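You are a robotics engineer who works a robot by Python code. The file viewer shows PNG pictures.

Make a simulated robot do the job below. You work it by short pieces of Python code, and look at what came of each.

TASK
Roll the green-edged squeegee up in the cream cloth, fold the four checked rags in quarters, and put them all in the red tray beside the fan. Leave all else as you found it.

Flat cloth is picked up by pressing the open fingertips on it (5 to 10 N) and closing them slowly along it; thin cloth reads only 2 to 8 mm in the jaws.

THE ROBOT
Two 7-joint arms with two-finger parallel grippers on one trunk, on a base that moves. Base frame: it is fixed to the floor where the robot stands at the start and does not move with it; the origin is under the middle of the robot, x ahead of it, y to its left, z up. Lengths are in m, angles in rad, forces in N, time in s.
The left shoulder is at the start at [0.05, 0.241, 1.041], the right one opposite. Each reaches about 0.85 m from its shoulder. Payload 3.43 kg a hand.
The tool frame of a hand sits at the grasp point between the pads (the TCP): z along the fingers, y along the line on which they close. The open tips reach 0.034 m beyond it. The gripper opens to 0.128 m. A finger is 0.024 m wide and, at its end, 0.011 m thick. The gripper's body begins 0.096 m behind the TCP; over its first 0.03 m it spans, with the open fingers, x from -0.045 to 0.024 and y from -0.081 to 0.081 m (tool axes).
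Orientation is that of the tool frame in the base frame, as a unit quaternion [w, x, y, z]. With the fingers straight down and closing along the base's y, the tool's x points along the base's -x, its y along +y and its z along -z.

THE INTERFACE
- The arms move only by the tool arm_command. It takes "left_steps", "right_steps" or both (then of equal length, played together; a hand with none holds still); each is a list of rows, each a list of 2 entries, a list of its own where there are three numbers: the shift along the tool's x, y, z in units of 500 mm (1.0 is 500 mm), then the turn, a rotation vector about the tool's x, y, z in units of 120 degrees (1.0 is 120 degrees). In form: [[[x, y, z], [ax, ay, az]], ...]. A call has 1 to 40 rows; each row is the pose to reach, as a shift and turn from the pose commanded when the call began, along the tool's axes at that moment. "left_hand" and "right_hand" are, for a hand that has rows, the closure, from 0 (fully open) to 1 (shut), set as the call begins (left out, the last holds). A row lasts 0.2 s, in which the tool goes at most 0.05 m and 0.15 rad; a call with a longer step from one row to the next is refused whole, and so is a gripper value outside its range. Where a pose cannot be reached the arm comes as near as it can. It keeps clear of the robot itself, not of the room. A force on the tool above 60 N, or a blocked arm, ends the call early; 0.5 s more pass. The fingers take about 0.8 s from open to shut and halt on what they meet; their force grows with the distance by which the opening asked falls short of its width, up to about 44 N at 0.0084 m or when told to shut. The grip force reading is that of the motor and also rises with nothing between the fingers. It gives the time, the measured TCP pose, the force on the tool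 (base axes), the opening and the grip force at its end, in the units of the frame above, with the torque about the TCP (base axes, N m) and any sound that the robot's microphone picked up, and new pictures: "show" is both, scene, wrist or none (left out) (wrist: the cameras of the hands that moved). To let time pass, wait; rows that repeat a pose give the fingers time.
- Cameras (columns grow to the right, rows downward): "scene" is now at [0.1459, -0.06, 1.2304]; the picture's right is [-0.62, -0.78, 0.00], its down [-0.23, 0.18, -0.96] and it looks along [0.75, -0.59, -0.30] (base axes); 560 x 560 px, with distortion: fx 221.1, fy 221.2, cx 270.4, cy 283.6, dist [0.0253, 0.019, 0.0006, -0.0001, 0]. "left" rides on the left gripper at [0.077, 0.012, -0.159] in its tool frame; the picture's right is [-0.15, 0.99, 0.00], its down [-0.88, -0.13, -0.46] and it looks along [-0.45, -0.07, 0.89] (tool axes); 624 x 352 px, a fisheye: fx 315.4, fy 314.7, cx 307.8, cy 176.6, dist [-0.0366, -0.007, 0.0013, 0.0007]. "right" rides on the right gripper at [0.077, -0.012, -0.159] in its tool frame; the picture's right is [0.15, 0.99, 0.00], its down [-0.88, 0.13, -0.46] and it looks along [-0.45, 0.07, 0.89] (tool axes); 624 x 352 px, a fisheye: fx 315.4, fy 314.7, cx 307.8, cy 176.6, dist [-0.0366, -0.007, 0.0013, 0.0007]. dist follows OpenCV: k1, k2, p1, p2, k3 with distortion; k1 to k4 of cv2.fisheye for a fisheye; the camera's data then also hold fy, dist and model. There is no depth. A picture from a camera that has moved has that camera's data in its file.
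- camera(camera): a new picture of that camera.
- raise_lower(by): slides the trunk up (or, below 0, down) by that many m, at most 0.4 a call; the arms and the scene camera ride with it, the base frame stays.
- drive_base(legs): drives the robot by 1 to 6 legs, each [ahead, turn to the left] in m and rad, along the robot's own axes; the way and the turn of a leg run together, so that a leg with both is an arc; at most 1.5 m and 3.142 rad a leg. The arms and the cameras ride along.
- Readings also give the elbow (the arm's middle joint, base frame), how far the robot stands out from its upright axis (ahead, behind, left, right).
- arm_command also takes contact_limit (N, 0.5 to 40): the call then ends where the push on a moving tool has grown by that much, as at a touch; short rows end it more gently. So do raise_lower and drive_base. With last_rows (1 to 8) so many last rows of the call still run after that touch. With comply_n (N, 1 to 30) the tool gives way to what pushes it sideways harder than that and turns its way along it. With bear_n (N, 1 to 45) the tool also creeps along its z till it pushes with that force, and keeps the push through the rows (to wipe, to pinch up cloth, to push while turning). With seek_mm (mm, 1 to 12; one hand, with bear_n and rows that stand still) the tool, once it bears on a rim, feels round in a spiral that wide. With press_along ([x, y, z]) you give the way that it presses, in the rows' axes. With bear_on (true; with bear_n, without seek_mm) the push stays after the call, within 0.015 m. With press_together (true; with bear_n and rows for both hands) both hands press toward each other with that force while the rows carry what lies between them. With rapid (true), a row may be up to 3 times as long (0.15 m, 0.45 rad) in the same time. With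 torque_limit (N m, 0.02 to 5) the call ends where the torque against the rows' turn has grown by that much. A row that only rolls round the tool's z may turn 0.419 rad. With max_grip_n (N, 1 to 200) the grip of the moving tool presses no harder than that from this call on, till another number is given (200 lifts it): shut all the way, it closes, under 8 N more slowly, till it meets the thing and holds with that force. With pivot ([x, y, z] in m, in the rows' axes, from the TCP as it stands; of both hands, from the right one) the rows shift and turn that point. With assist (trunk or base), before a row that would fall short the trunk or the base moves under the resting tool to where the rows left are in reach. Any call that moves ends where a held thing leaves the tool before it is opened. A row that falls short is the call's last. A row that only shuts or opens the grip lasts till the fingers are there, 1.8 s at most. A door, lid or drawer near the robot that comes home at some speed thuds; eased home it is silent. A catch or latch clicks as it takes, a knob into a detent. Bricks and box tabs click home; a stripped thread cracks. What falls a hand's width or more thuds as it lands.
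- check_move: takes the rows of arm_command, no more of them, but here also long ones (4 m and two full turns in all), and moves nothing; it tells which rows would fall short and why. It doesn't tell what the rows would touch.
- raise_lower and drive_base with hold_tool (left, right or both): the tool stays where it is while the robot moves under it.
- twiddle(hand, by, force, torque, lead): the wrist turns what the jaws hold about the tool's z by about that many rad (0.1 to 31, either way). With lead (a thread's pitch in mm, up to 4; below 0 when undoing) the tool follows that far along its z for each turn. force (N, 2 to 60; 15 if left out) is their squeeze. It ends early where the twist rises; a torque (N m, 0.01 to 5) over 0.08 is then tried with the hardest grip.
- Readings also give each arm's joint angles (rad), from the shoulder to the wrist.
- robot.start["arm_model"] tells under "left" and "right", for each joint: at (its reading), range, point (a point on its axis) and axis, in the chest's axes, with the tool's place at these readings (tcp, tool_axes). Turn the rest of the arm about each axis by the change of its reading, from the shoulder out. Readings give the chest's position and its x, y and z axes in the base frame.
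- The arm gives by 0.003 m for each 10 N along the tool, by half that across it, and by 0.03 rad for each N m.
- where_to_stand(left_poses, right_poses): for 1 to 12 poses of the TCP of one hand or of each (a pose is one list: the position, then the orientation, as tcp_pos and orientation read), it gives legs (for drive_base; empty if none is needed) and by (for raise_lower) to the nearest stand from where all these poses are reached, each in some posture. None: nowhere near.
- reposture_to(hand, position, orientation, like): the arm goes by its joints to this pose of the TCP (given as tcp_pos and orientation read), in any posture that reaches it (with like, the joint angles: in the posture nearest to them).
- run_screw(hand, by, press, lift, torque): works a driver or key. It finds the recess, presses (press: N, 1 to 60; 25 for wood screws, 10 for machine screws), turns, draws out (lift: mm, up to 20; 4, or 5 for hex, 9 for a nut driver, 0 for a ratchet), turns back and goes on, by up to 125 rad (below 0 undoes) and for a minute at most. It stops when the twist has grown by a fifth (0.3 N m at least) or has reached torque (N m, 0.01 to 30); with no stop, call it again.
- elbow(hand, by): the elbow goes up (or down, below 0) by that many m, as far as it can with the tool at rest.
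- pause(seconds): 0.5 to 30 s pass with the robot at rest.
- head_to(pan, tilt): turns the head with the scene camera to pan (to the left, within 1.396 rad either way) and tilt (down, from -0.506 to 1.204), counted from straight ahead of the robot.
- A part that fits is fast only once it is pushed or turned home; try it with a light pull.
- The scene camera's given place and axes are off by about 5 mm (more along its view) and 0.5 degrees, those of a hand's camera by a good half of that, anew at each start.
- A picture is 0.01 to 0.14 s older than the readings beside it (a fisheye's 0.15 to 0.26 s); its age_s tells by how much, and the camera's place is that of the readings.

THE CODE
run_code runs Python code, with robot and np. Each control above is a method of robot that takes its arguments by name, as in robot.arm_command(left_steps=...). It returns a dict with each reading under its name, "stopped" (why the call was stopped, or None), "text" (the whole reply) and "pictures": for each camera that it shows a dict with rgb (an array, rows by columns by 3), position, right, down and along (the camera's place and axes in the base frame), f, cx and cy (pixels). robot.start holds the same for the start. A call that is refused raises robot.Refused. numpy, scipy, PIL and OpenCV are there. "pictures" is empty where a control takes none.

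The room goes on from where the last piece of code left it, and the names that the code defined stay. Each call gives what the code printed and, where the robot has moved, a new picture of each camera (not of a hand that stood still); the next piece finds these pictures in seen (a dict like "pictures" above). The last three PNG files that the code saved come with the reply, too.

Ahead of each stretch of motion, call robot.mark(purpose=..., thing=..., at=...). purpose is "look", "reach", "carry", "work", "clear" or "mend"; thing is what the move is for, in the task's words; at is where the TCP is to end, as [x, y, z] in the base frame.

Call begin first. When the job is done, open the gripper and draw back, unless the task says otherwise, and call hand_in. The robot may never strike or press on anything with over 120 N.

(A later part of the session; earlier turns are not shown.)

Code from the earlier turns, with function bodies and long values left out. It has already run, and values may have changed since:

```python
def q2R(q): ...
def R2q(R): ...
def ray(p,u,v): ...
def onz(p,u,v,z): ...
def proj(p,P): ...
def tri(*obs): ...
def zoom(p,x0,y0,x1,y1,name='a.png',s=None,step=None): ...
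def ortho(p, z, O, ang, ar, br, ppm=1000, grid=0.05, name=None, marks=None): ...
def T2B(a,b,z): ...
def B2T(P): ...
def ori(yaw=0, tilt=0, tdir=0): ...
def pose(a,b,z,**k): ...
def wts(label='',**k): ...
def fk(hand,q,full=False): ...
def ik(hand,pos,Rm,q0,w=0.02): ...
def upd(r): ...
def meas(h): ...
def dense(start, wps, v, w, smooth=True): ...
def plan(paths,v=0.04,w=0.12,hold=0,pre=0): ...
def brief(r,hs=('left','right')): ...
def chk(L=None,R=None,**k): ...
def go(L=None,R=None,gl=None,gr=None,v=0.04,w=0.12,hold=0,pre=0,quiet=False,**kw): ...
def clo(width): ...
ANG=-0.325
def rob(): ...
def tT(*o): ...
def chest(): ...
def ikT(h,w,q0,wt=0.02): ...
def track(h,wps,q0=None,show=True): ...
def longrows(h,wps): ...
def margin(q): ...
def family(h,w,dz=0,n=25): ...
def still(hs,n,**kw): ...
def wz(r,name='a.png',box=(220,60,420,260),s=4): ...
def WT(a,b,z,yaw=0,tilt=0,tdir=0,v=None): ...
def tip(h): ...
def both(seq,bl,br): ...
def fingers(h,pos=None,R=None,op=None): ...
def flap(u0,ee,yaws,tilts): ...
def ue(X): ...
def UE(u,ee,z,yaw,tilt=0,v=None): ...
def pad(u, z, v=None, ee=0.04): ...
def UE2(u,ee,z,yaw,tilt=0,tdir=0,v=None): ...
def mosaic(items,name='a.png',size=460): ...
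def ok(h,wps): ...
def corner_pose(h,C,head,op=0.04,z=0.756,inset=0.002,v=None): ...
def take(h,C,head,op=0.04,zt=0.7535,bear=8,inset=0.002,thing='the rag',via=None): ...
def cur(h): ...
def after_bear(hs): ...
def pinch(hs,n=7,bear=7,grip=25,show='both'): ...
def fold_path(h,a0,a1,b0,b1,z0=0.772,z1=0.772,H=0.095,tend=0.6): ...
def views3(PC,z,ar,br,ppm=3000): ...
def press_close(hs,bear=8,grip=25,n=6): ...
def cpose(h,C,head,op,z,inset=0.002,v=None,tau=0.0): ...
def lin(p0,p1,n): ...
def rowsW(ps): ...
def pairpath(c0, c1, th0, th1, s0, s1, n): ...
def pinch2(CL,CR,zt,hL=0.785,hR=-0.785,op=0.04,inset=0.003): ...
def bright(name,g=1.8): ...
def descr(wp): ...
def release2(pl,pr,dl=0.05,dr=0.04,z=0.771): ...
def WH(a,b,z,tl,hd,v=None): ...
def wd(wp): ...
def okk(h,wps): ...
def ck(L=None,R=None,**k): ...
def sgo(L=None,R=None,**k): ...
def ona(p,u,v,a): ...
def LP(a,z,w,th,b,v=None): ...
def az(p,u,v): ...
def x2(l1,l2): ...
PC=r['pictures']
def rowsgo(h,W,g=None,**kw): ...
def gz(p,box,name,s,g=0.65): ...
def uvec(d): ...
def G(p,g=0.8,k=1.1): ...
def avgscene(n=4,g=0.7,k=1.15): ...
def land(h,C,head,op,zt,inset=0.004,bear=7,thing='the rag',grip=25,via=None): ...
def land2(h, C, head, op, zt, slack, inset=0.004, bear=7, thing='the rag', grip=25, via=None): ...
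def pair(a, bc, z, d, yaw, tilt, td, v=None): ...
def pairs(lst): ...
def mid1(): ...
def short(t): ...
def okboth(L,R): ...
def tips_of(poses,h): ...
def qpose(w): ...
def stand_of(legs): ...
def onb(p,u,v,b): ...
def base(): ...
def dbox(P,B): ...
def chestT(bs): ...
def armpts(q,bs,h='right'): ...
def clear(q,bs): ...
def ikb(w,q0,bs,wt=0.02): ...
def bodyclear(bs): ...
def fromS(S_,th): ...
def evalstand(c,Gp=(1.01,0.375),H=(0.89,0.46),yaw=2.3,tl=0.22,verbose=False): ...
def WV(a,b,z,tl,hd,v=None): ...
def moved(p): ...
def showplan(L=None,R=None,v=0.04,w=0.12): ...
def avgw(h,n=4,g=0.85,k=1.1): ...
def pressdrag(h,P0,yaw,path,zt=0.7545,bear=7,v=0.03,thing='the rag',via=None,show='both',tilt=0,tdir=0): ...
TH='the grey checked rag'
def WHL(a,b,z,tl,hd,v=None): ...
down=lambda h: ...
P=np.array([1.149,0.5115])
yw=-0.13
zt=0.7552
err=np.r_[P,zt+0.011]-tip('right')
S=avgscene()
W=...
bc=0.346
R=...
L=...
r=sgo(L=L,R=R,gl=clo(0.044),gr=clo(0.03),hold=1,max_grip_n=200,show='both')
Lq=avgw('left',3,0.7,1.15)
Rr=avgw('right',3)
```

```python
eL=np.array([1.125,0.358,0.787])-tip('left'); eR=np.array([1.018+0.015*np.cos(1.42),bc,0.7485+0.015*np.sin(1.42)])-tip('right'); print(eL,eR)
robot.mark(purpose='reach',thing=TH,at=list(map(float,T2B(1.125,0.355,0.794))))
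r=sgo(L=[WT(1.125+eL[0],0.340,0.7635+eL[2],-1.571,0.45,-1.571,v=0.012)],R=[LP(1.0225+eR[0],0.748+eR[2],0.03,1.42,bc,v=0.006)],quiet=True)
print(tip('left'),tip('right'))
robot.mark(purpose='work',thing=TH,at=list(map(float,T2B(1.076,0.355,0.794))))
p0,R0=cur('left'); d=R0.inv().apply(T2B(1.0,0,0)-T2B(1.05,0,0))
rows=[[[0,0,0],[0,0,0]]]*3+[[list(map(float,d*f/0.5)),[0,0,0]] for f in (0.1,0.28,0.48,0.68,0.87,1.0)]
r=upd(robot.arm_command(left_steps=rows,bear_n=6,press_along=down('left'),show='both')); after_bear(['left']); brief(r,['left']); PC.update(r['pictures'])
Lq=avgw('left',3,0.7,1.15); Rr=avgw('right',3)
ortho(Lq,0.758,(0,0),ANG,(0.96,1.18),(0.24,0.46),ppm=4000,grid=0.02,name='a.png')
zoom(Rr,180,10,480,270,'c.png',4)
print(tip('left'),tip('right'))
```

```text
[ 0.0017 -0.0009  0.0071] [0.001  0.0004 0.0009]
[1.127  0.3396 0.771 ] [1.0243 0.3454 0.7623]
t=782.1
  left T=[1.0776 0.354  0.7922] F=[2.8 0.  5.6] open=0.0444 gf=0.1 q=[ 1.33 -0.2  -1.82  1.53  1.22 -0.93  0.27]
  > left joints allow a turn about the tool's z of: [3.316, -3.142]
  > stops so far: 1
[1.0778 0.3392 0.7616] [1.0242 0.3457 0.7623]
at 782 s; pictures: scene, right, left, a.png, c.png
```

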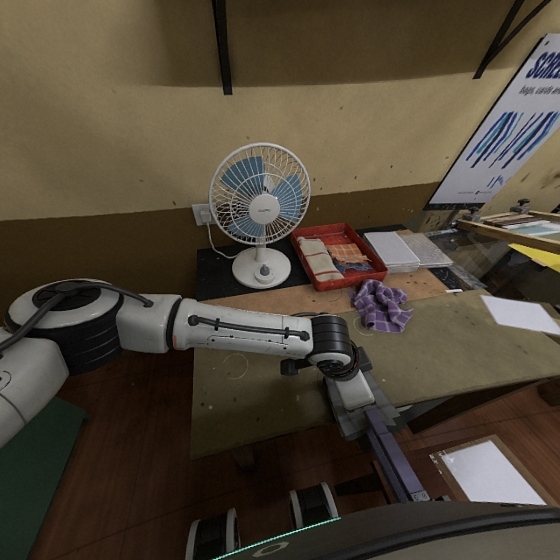

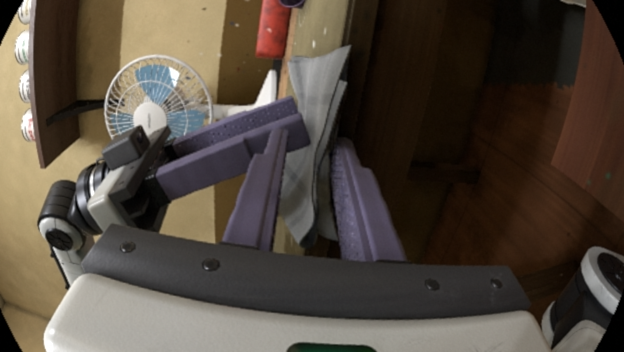

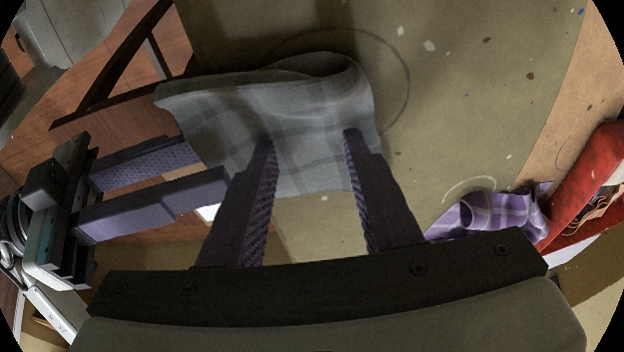

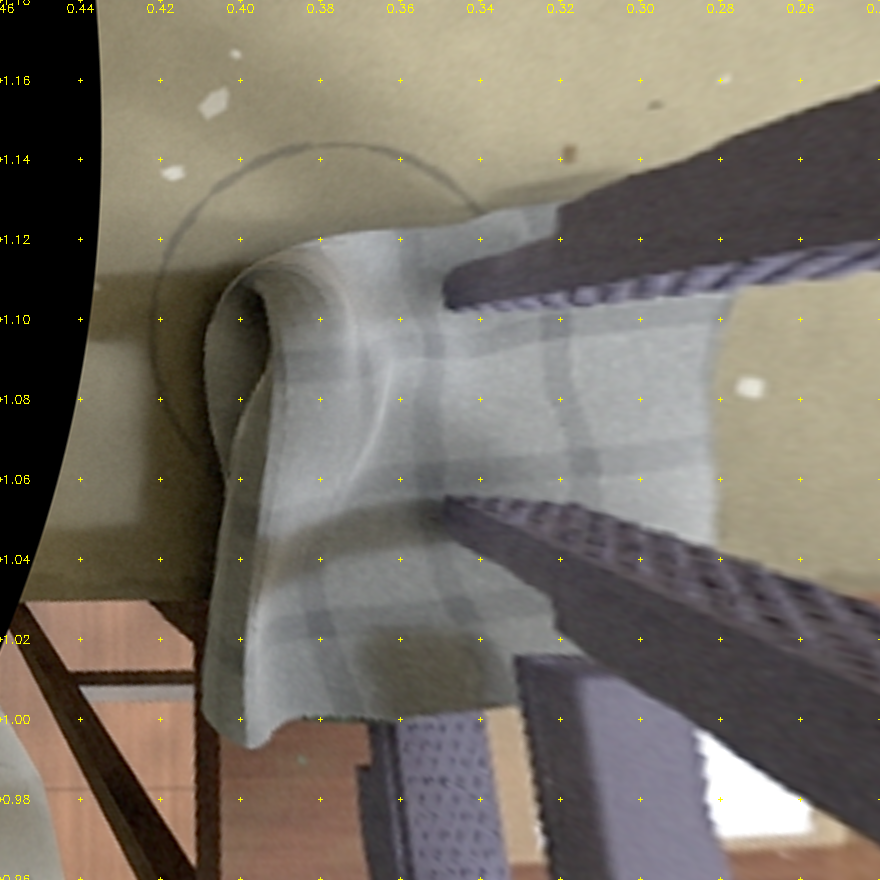

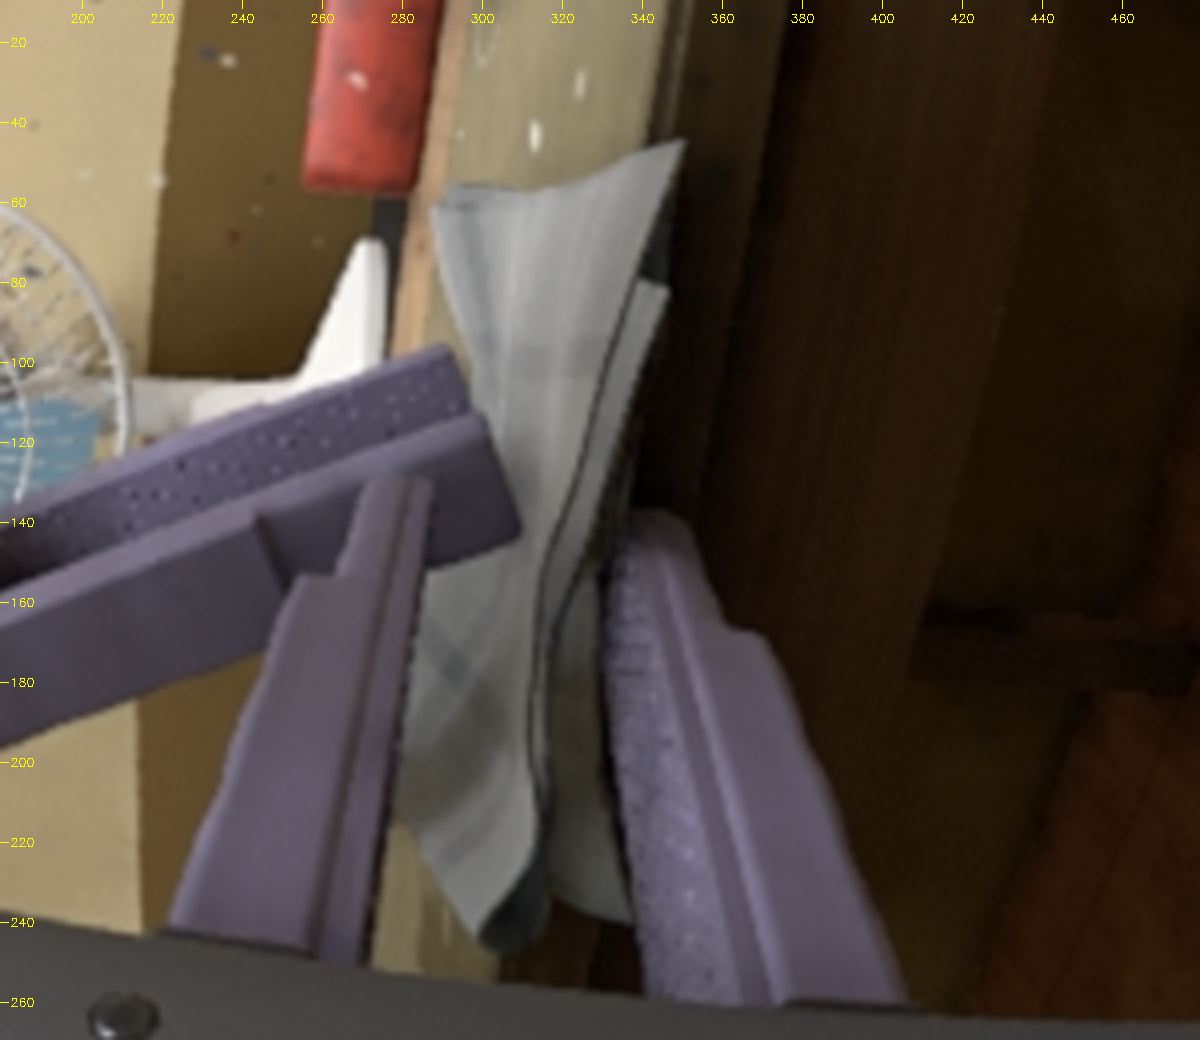

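```python
robot.mark(purpose='reach',thing=TH,at=list(map(float,T2B(0.99,bc,0.765))))
r=sgo(R=[WH(1.0245,bc,0.7605,1.42,0,v=0.001)],gr=1.0,hold=2,max_grip_n=22,show='both'); PC.update(r['pictures'])
Rr=avgw('right',3); S=avgscene(3)
zoom(Rr,180,10,480,270,'c.png',4)
zoom(S,300,350,430,470,'a.png',8)
```

```text
t=784.8
  right T=[0.9896 0.3452 0.7644] F=[-2.1 -0.2  1.2] open=0.0053 gf=23.3 q=[ 0.07  0.98 -1.9   2.05 -1.52 -1.74  0.52]
  > right joints allow a turn about the tool's z of: [0.698, -0.698]
  > stops so far: 1
at 785 s; pictures: scene, right, c.png, a.png
```

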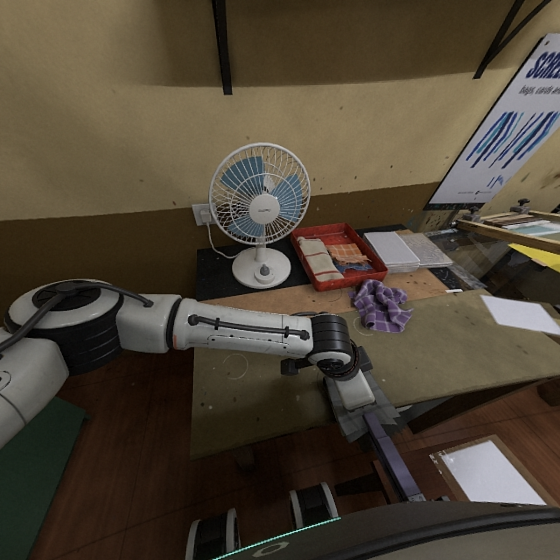

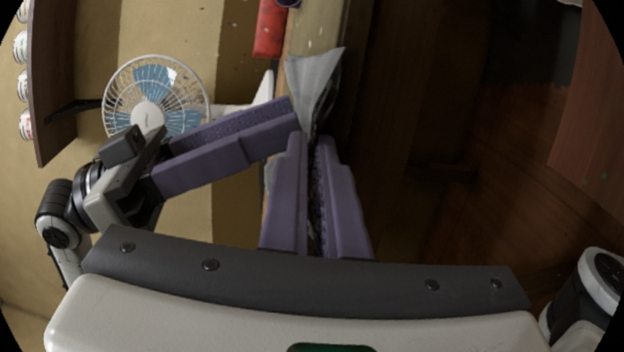

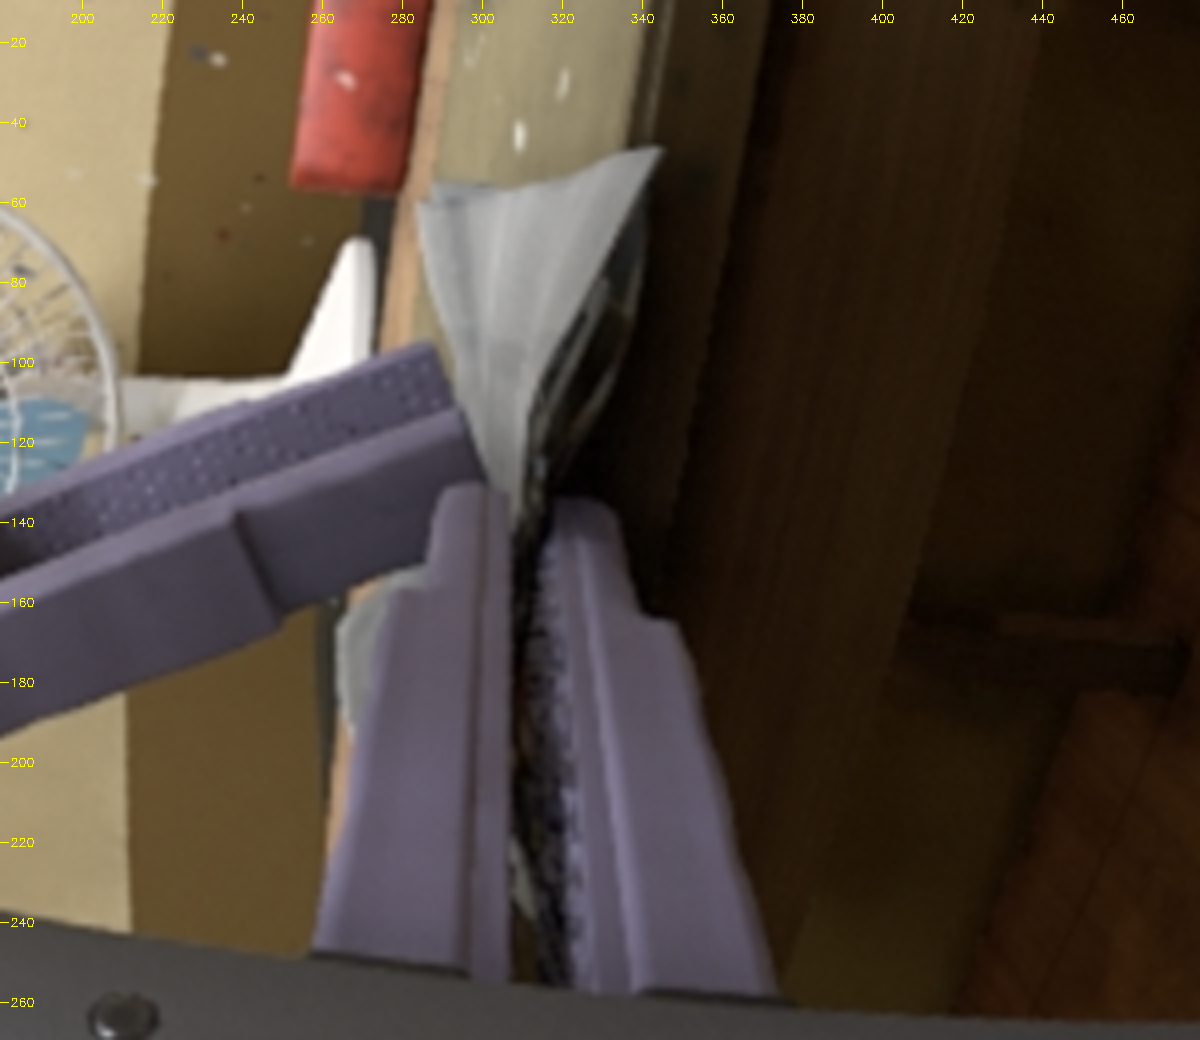

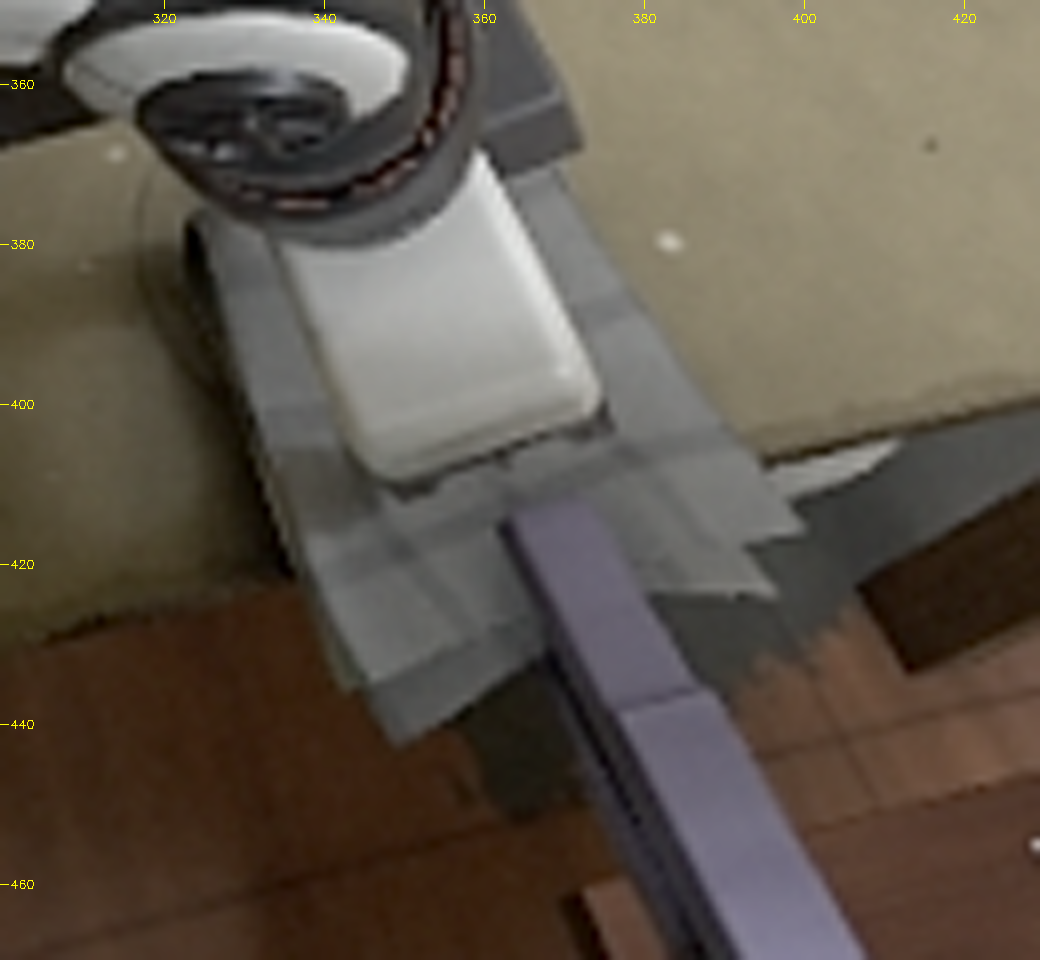

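```python
robot.mark(purpose='clear',thing=TH,at=list(map(float,T2B(1.14,0.72,0.87))))
r=sgo(L=[WT(1.08,0.349,0.782,-1.571,0.45,-1.571,v=0.015),WT(1.10,0.43,0.82,-1.5,0.45,-1.571),WT(1.12,0.54,0.84,-1.35,0.42,-1.6)],quiet=True)
robot.mark(purpose='carry',thing=TH,at=list(map(float,T2B(1.555,0.16,0.90))))
W=[WH(1.022,bc,0.775,1.42,.0,v=0.015),WH(1.025,bc,0.80,1.42,.05,v=0.02),WH(1.06,.312,.85,1.45,.22,v=0.03),WH(1.11,.29,.89,1.45,.32,v=0.03),WH(1.20,.24,.91,1.38,.3,v=0.035),WH(1.33,.19,.92,1.25,.12,v=0.035),WH(1.52,.162,.912,1.15,0,v=0.035),WH(1.575,.162,.878,0.76,0,v=0.025)]
Lw=[WT(1.16,0.79,0.84,-1.1,0.35,-1.6)]
print(ck(Lw,W))
r=sgo(L=Lw,R=W,hold=1,show='both'); PC.update(r['pictures'])
Rr=avgw('right',3); S=avgscene(4)
zoom(Rr,180,10,520,270,'c.png',4)
zoom(S,280,200,420,320,'a.png',8)
ortho(Rr,0.772,(0,0),ANG,(1.36,1.70),(0.06,0.36),ppm=2800,grid=0.02,name='b.png')
```

```text
every row is in reach
t=792.4
  left T=[1.1604 0.8017 0.8743] F=[-0.2 -0.9  1.4] open=0.0444 gf=0.0 q=[ 1.56  1.18 -1.72  2.09  1.72 -1.17 -0.24]
  right T=[1.5502 0.1593 0.8988] F=[-1.7 -0.6 -0.5] open=0.0053 gf=22.7 q=[ 1.45  0.59 -1.61  0.56  1.64 -0.68 -1.61]
  > left joints allow a turn about the tool's z of: [2.618, -3.142]
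  > right joints allow a turn about the tool's z of: [4.538, -1.396]
  > stops so far: 1
at 793 s; pictures: scene, right, left, c.png, a.png, b.png
```

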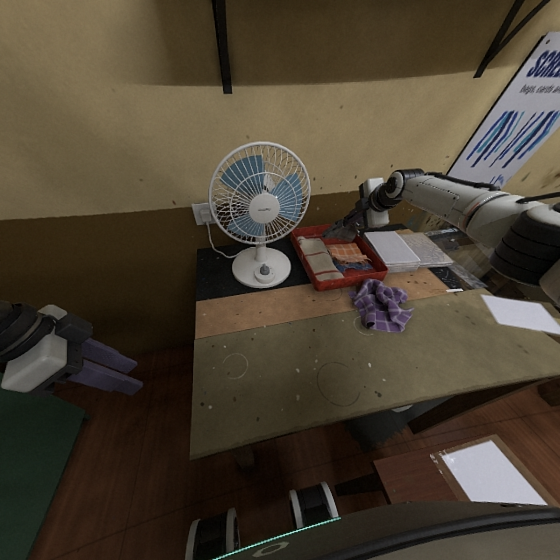

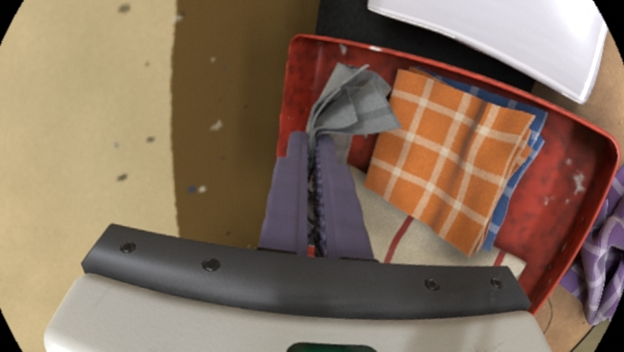

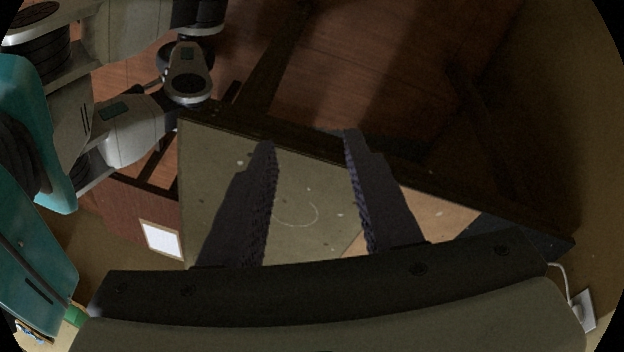

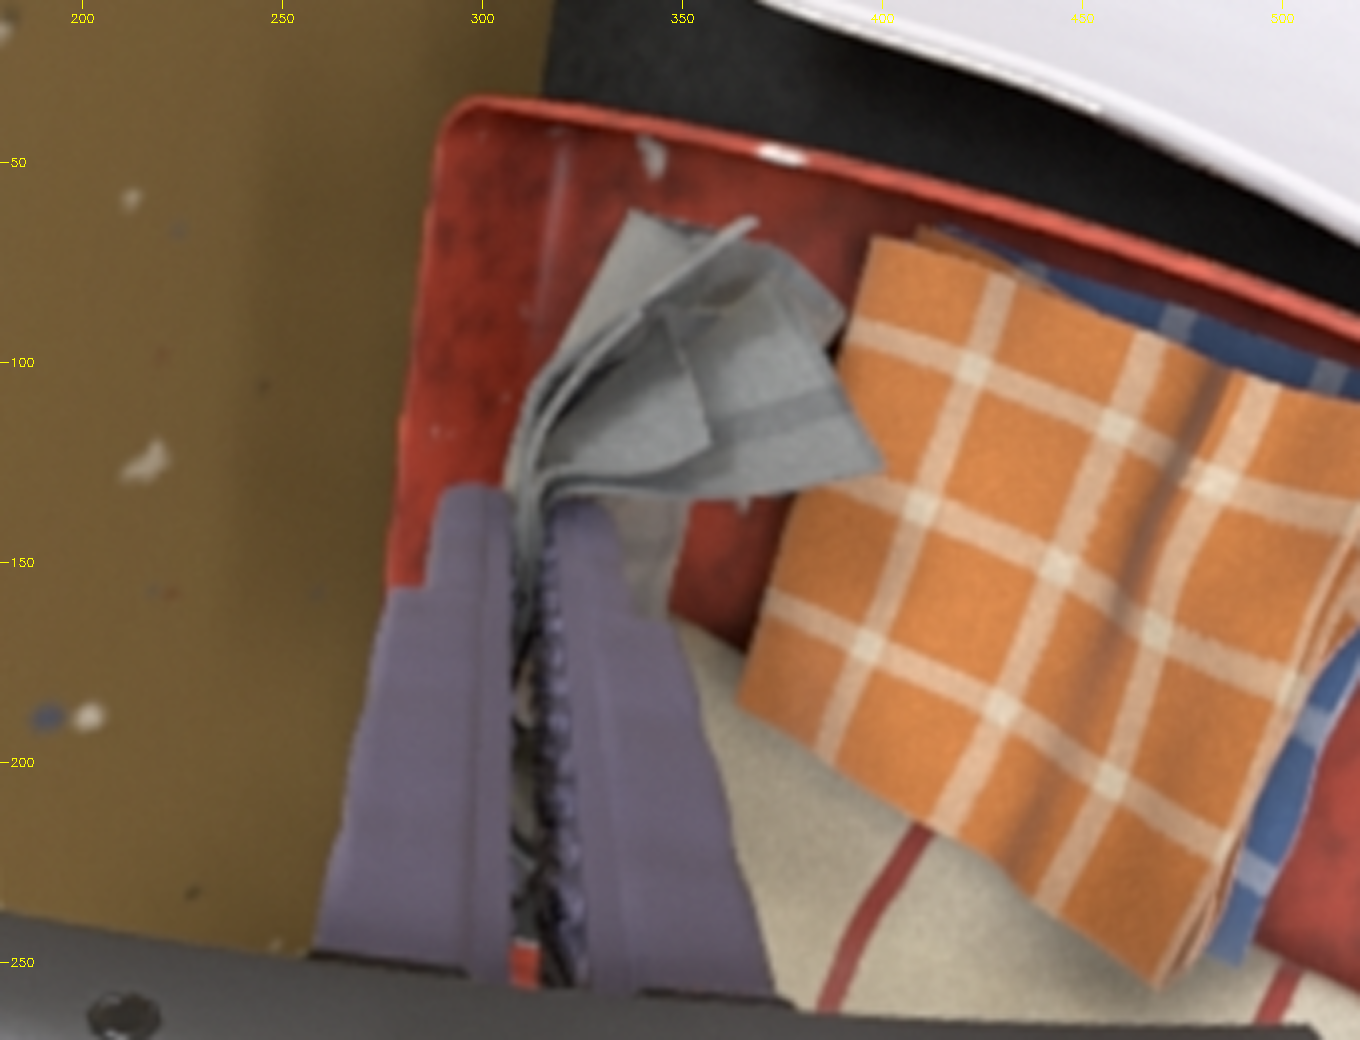

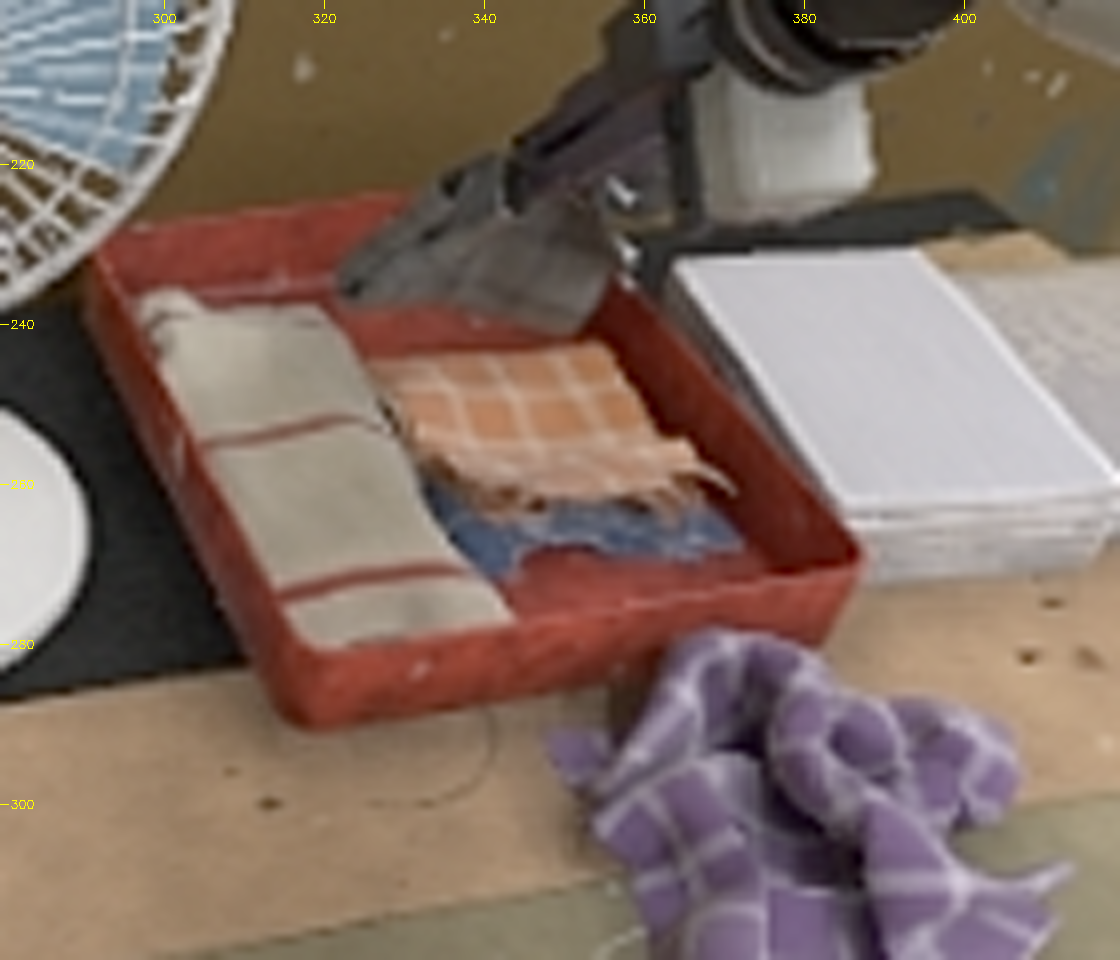

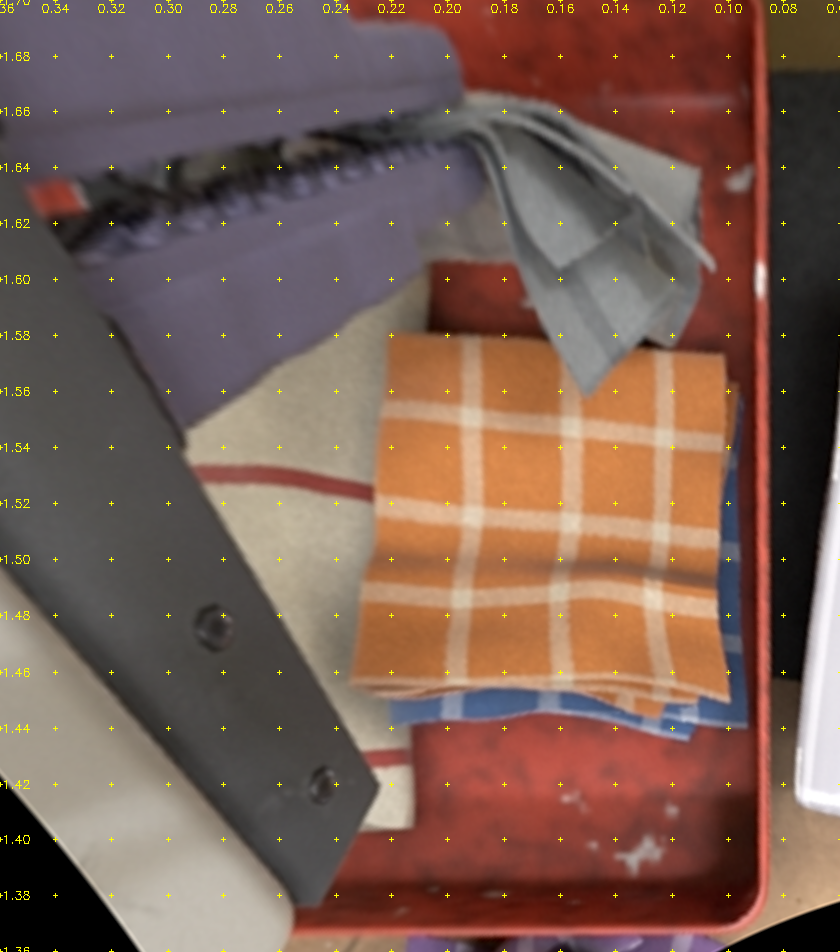

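```python
print(tip('right'))
print('grey R',tT((S,352,241),(Rr,390,88)))
print('grey R top',tT((S,356,232),(Rr,338,63)))
print('grey edge',tT((S,334,237.5),(Rr,347,160)))
print('or FR',tT((S,355.5,243),(Rr,398,69)))
print('or FL',tT((S,325,245),(Rr,364,185)))
print('or NR',tT((S,371,261),(Rr,534,114)))
print('or NL',tT((S,334,257),(Rr,470,256)))
for z in (0.79,0.80,0.81,0.82): print(z,np.round(B2T(onz(S,322,236,z)),3),np.round(B2T(onz(Rr,349,140,z)),3),np.round(B2T(onz(S,338,238.5,z)),3))
```

```text
[1.5735 0.1593 0.874 ]
grey R (array([1.5651, 0.1159, 0.7893]), [0.0032, 0.0032])
grey R top (array([1.5897, 0.1001, 0.8197]), [0.011, 0.011])
grey edge (array([1.582 , 0.1852, 0.8047]), [0.0035, 0.0035])
or FR (array([1.566 , 0.0987, 0.7777]), [0.0046, 0.0046])
or FL (array([1.5769, 0.217 , 0.7761]), [0.0013, 0.0013])
or NR (array([1.4492, 0.0971, 0.7788]), [0.0016, 0.0016])
or NL (array([1.4618, 0.2253, 0.7994]), [0.0101, 0.0101])
0.79 [1.616 0.216 0.79 ] [1.597 0.175 0.79 ] [1.587 0.161 0.79 ]
0.8 [1.602 0.223 0.8  ] [1.591 0.171 0.8  ] [1.574 0.17  0.8  ]
0.81 [1.589 0.23  0.81 ] [1.585 0.167 0.81 ] [1.56  0.178 0.81 ]
0.82 [1.575 0.237 0.82 ] [1.578 0.163 0.82 ] [1.547 0.186 0.82 ]
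at 793 s; pictures: none, as the robot has not moved
```

```python
robot.mark(purpose='carry',thing=TH,at=list(map(float,T2B(1.46,0.162,0.85))))
b1=0.161
W=[WH(1.577,b1,.864,.76,0),WH(1.573,b1,.856,.76,0),WH(1.563,b1,.851,.76,0),WH(1.510,b1,.844,.76,0),WH(1.486,b1,.824,.76,0),WH(1.486,b1,.824,.76,0)]
r=rowsgo('right',W,rapid=True,show='both'); PC.update(r['pictures'])
Rr=avgw('right',3); S=avgscene(4)
zoom(Rr,180,10,520,270,'c.png',4)
zoom(S,280,200,420,320,'a.png',8)
ortho(Rr,0.782,(0,0),ANG,(1.36,1.70),(0.06,0.36),ppm=2800,grid=0.02,name='b.png')
```

```text
t=794.6
  right T=[1.4605 0.1589 0.8452] F=[-1.4 -0.1 -1.3] open=0.0053 gf=22.3 q=[ 1.45  0.94 -1.82  1.21  1.26 -0.52 -1.05]
  > right joints allow a turn about the tool's z of: [4.189, -1.92]
  > stops so far: 1
at 795 s; pictures: scene, right, c.png, a.png, b.png
```

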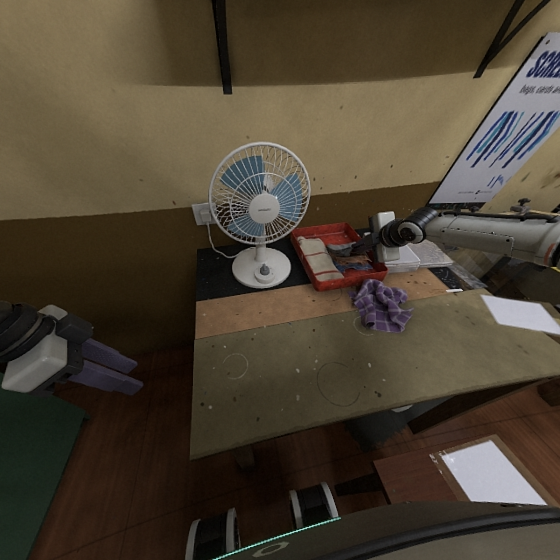

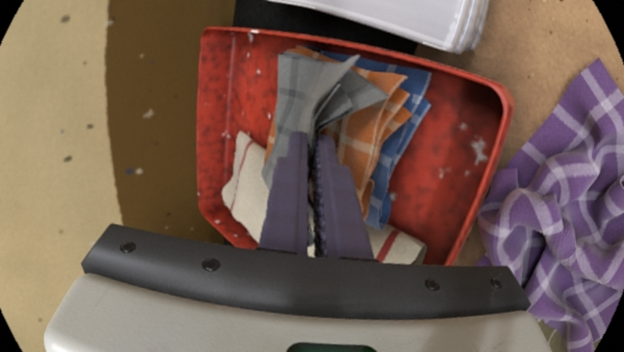

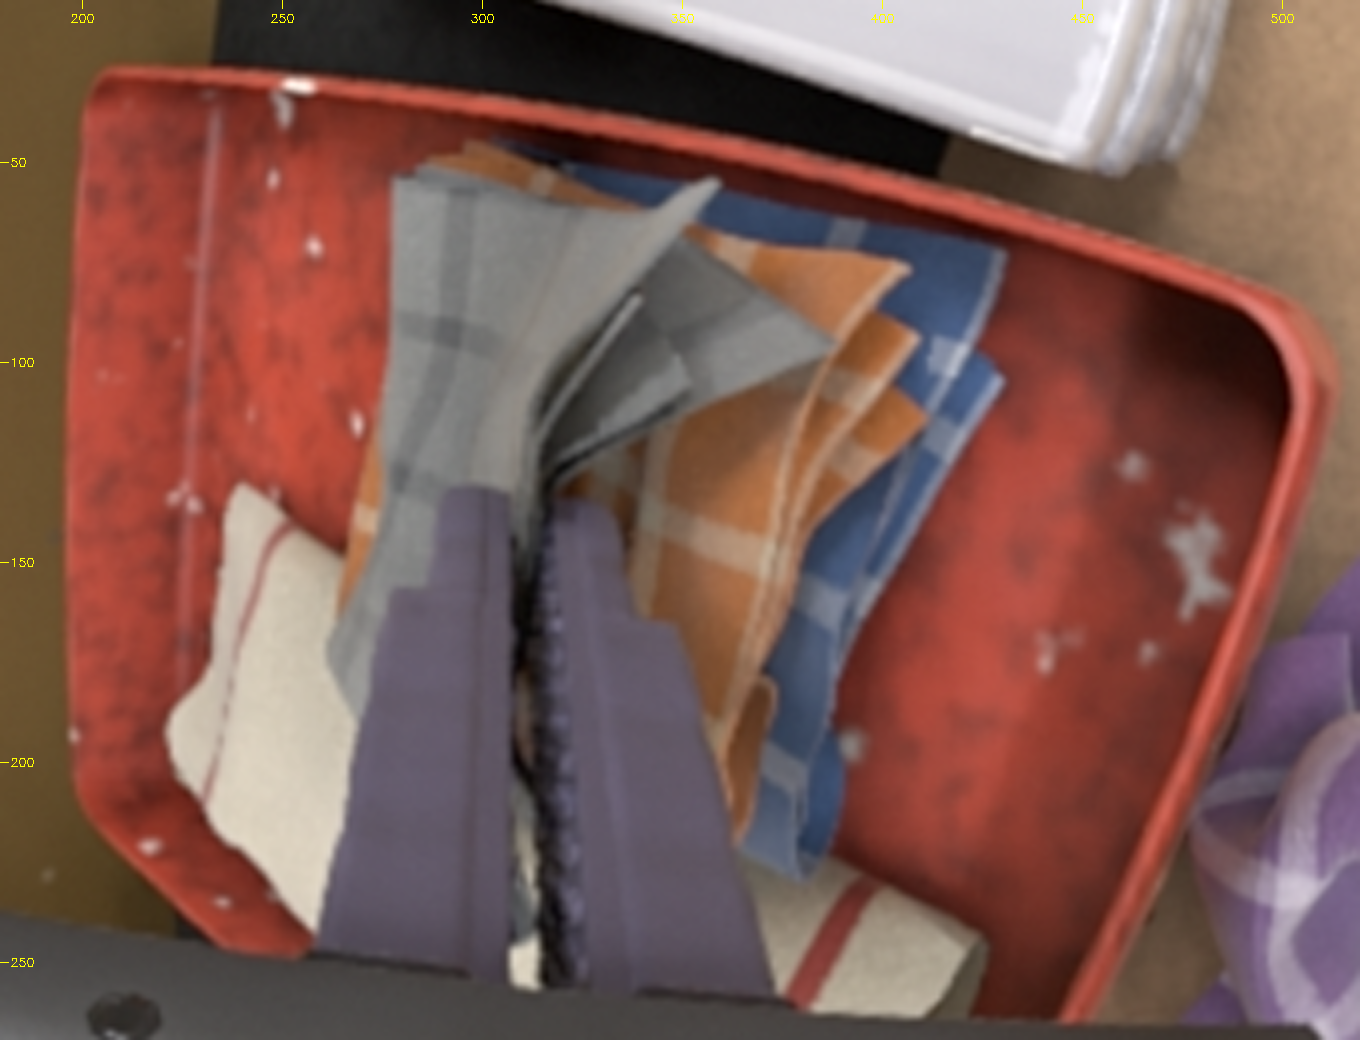

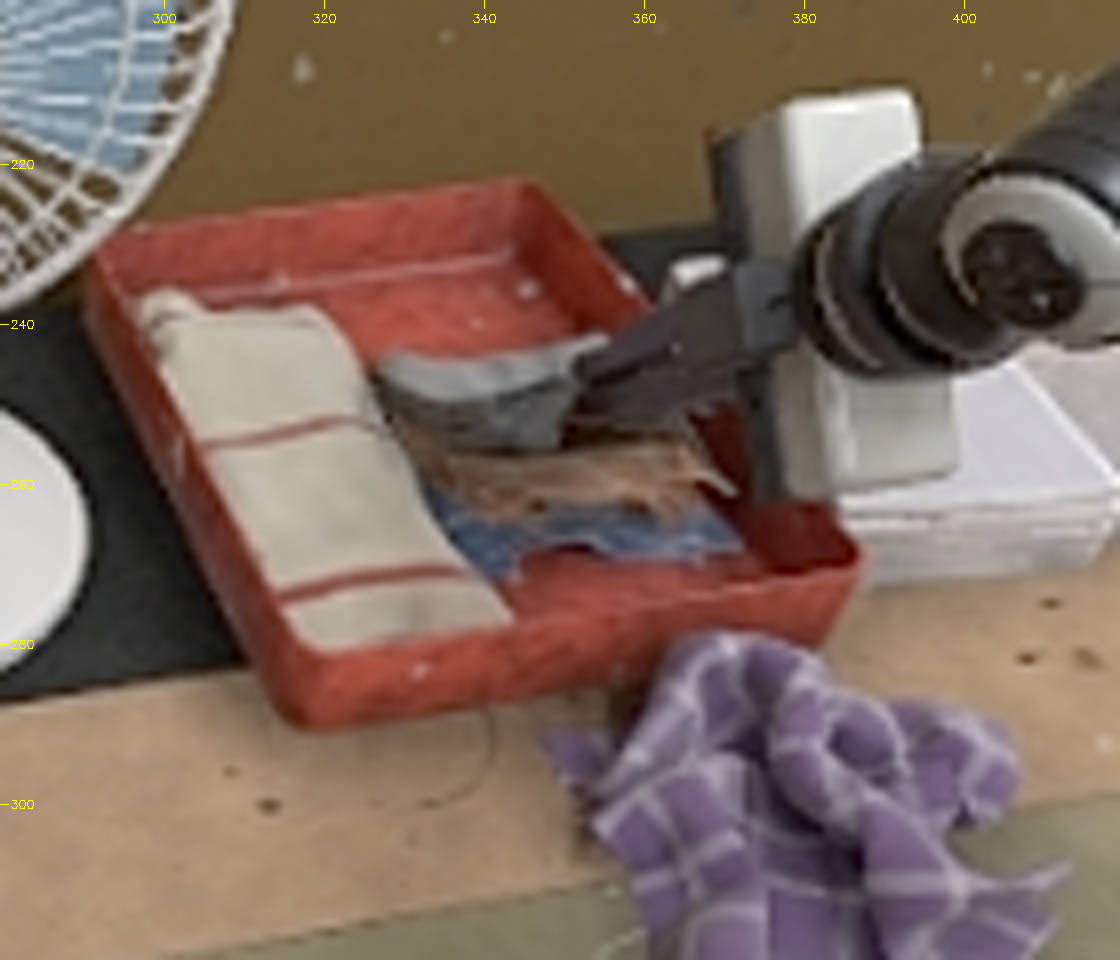

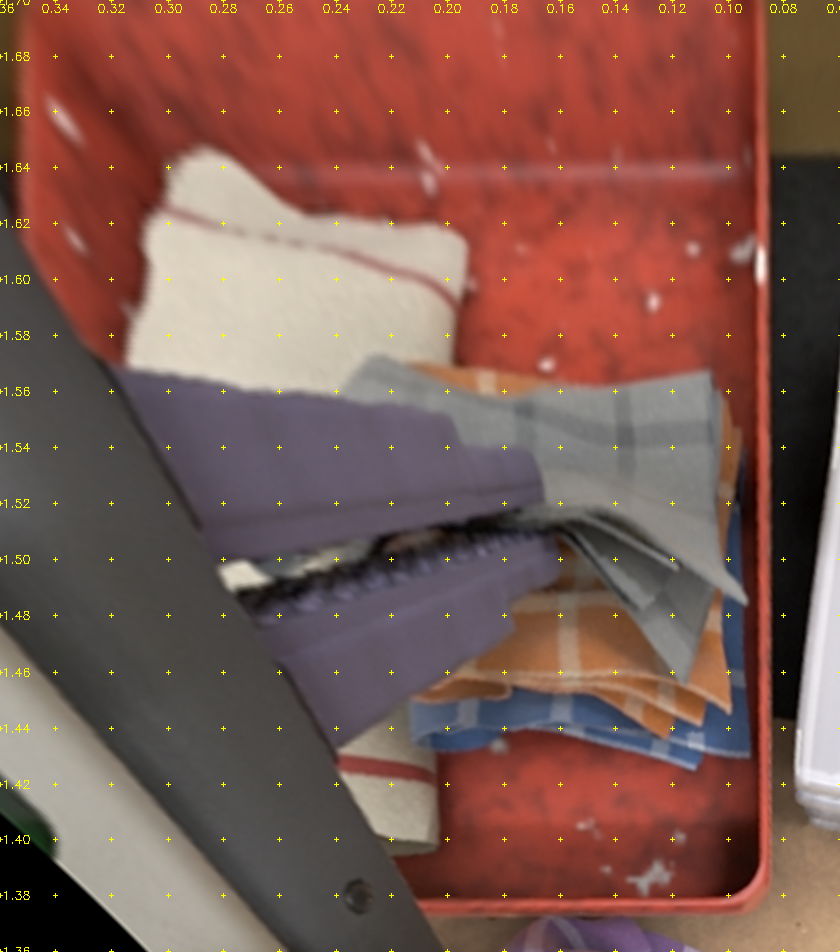

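```python
W=[WH(1.483,.161,.811,.8,0,v=0.012),WH(1.492,.163,.800,.82,0,v=0.01),WH(1.500,.164,.795,.82,0,v=0.01),WH(1.477,.162,.791,.75,0,v=0.01)]
r=sgo(R=W,hold=1,show='both'); PC.update(r['pictures'])
Rr=avgw('right',3); S=avgscene(4)
zoom(Rr,180,10,520,270,'c.png',4)
zoom(S,280,200,420,320,'a.png',8)
ortho(Rr,0.782,(0,0),ANG,(1.36,1.70),(0.06,0.36),ppm=2800,grid=0.02,name='b.png')
```

```text
t=796.8
  right T=[1.4523 0.1594 0.8128] F=[ 0.  -0.1  0.6] open=0.0053 gf=22.8 q=[ 1.39  0.93 -1.82  1.2   1.21 -0.47 -1.  ]
  > right joints allow a turn about the tool's z of: [6.283, -2.269]
  > stops so far: 1
at 797 s; pictures: scene, right, c.png, a.png, b.png
```

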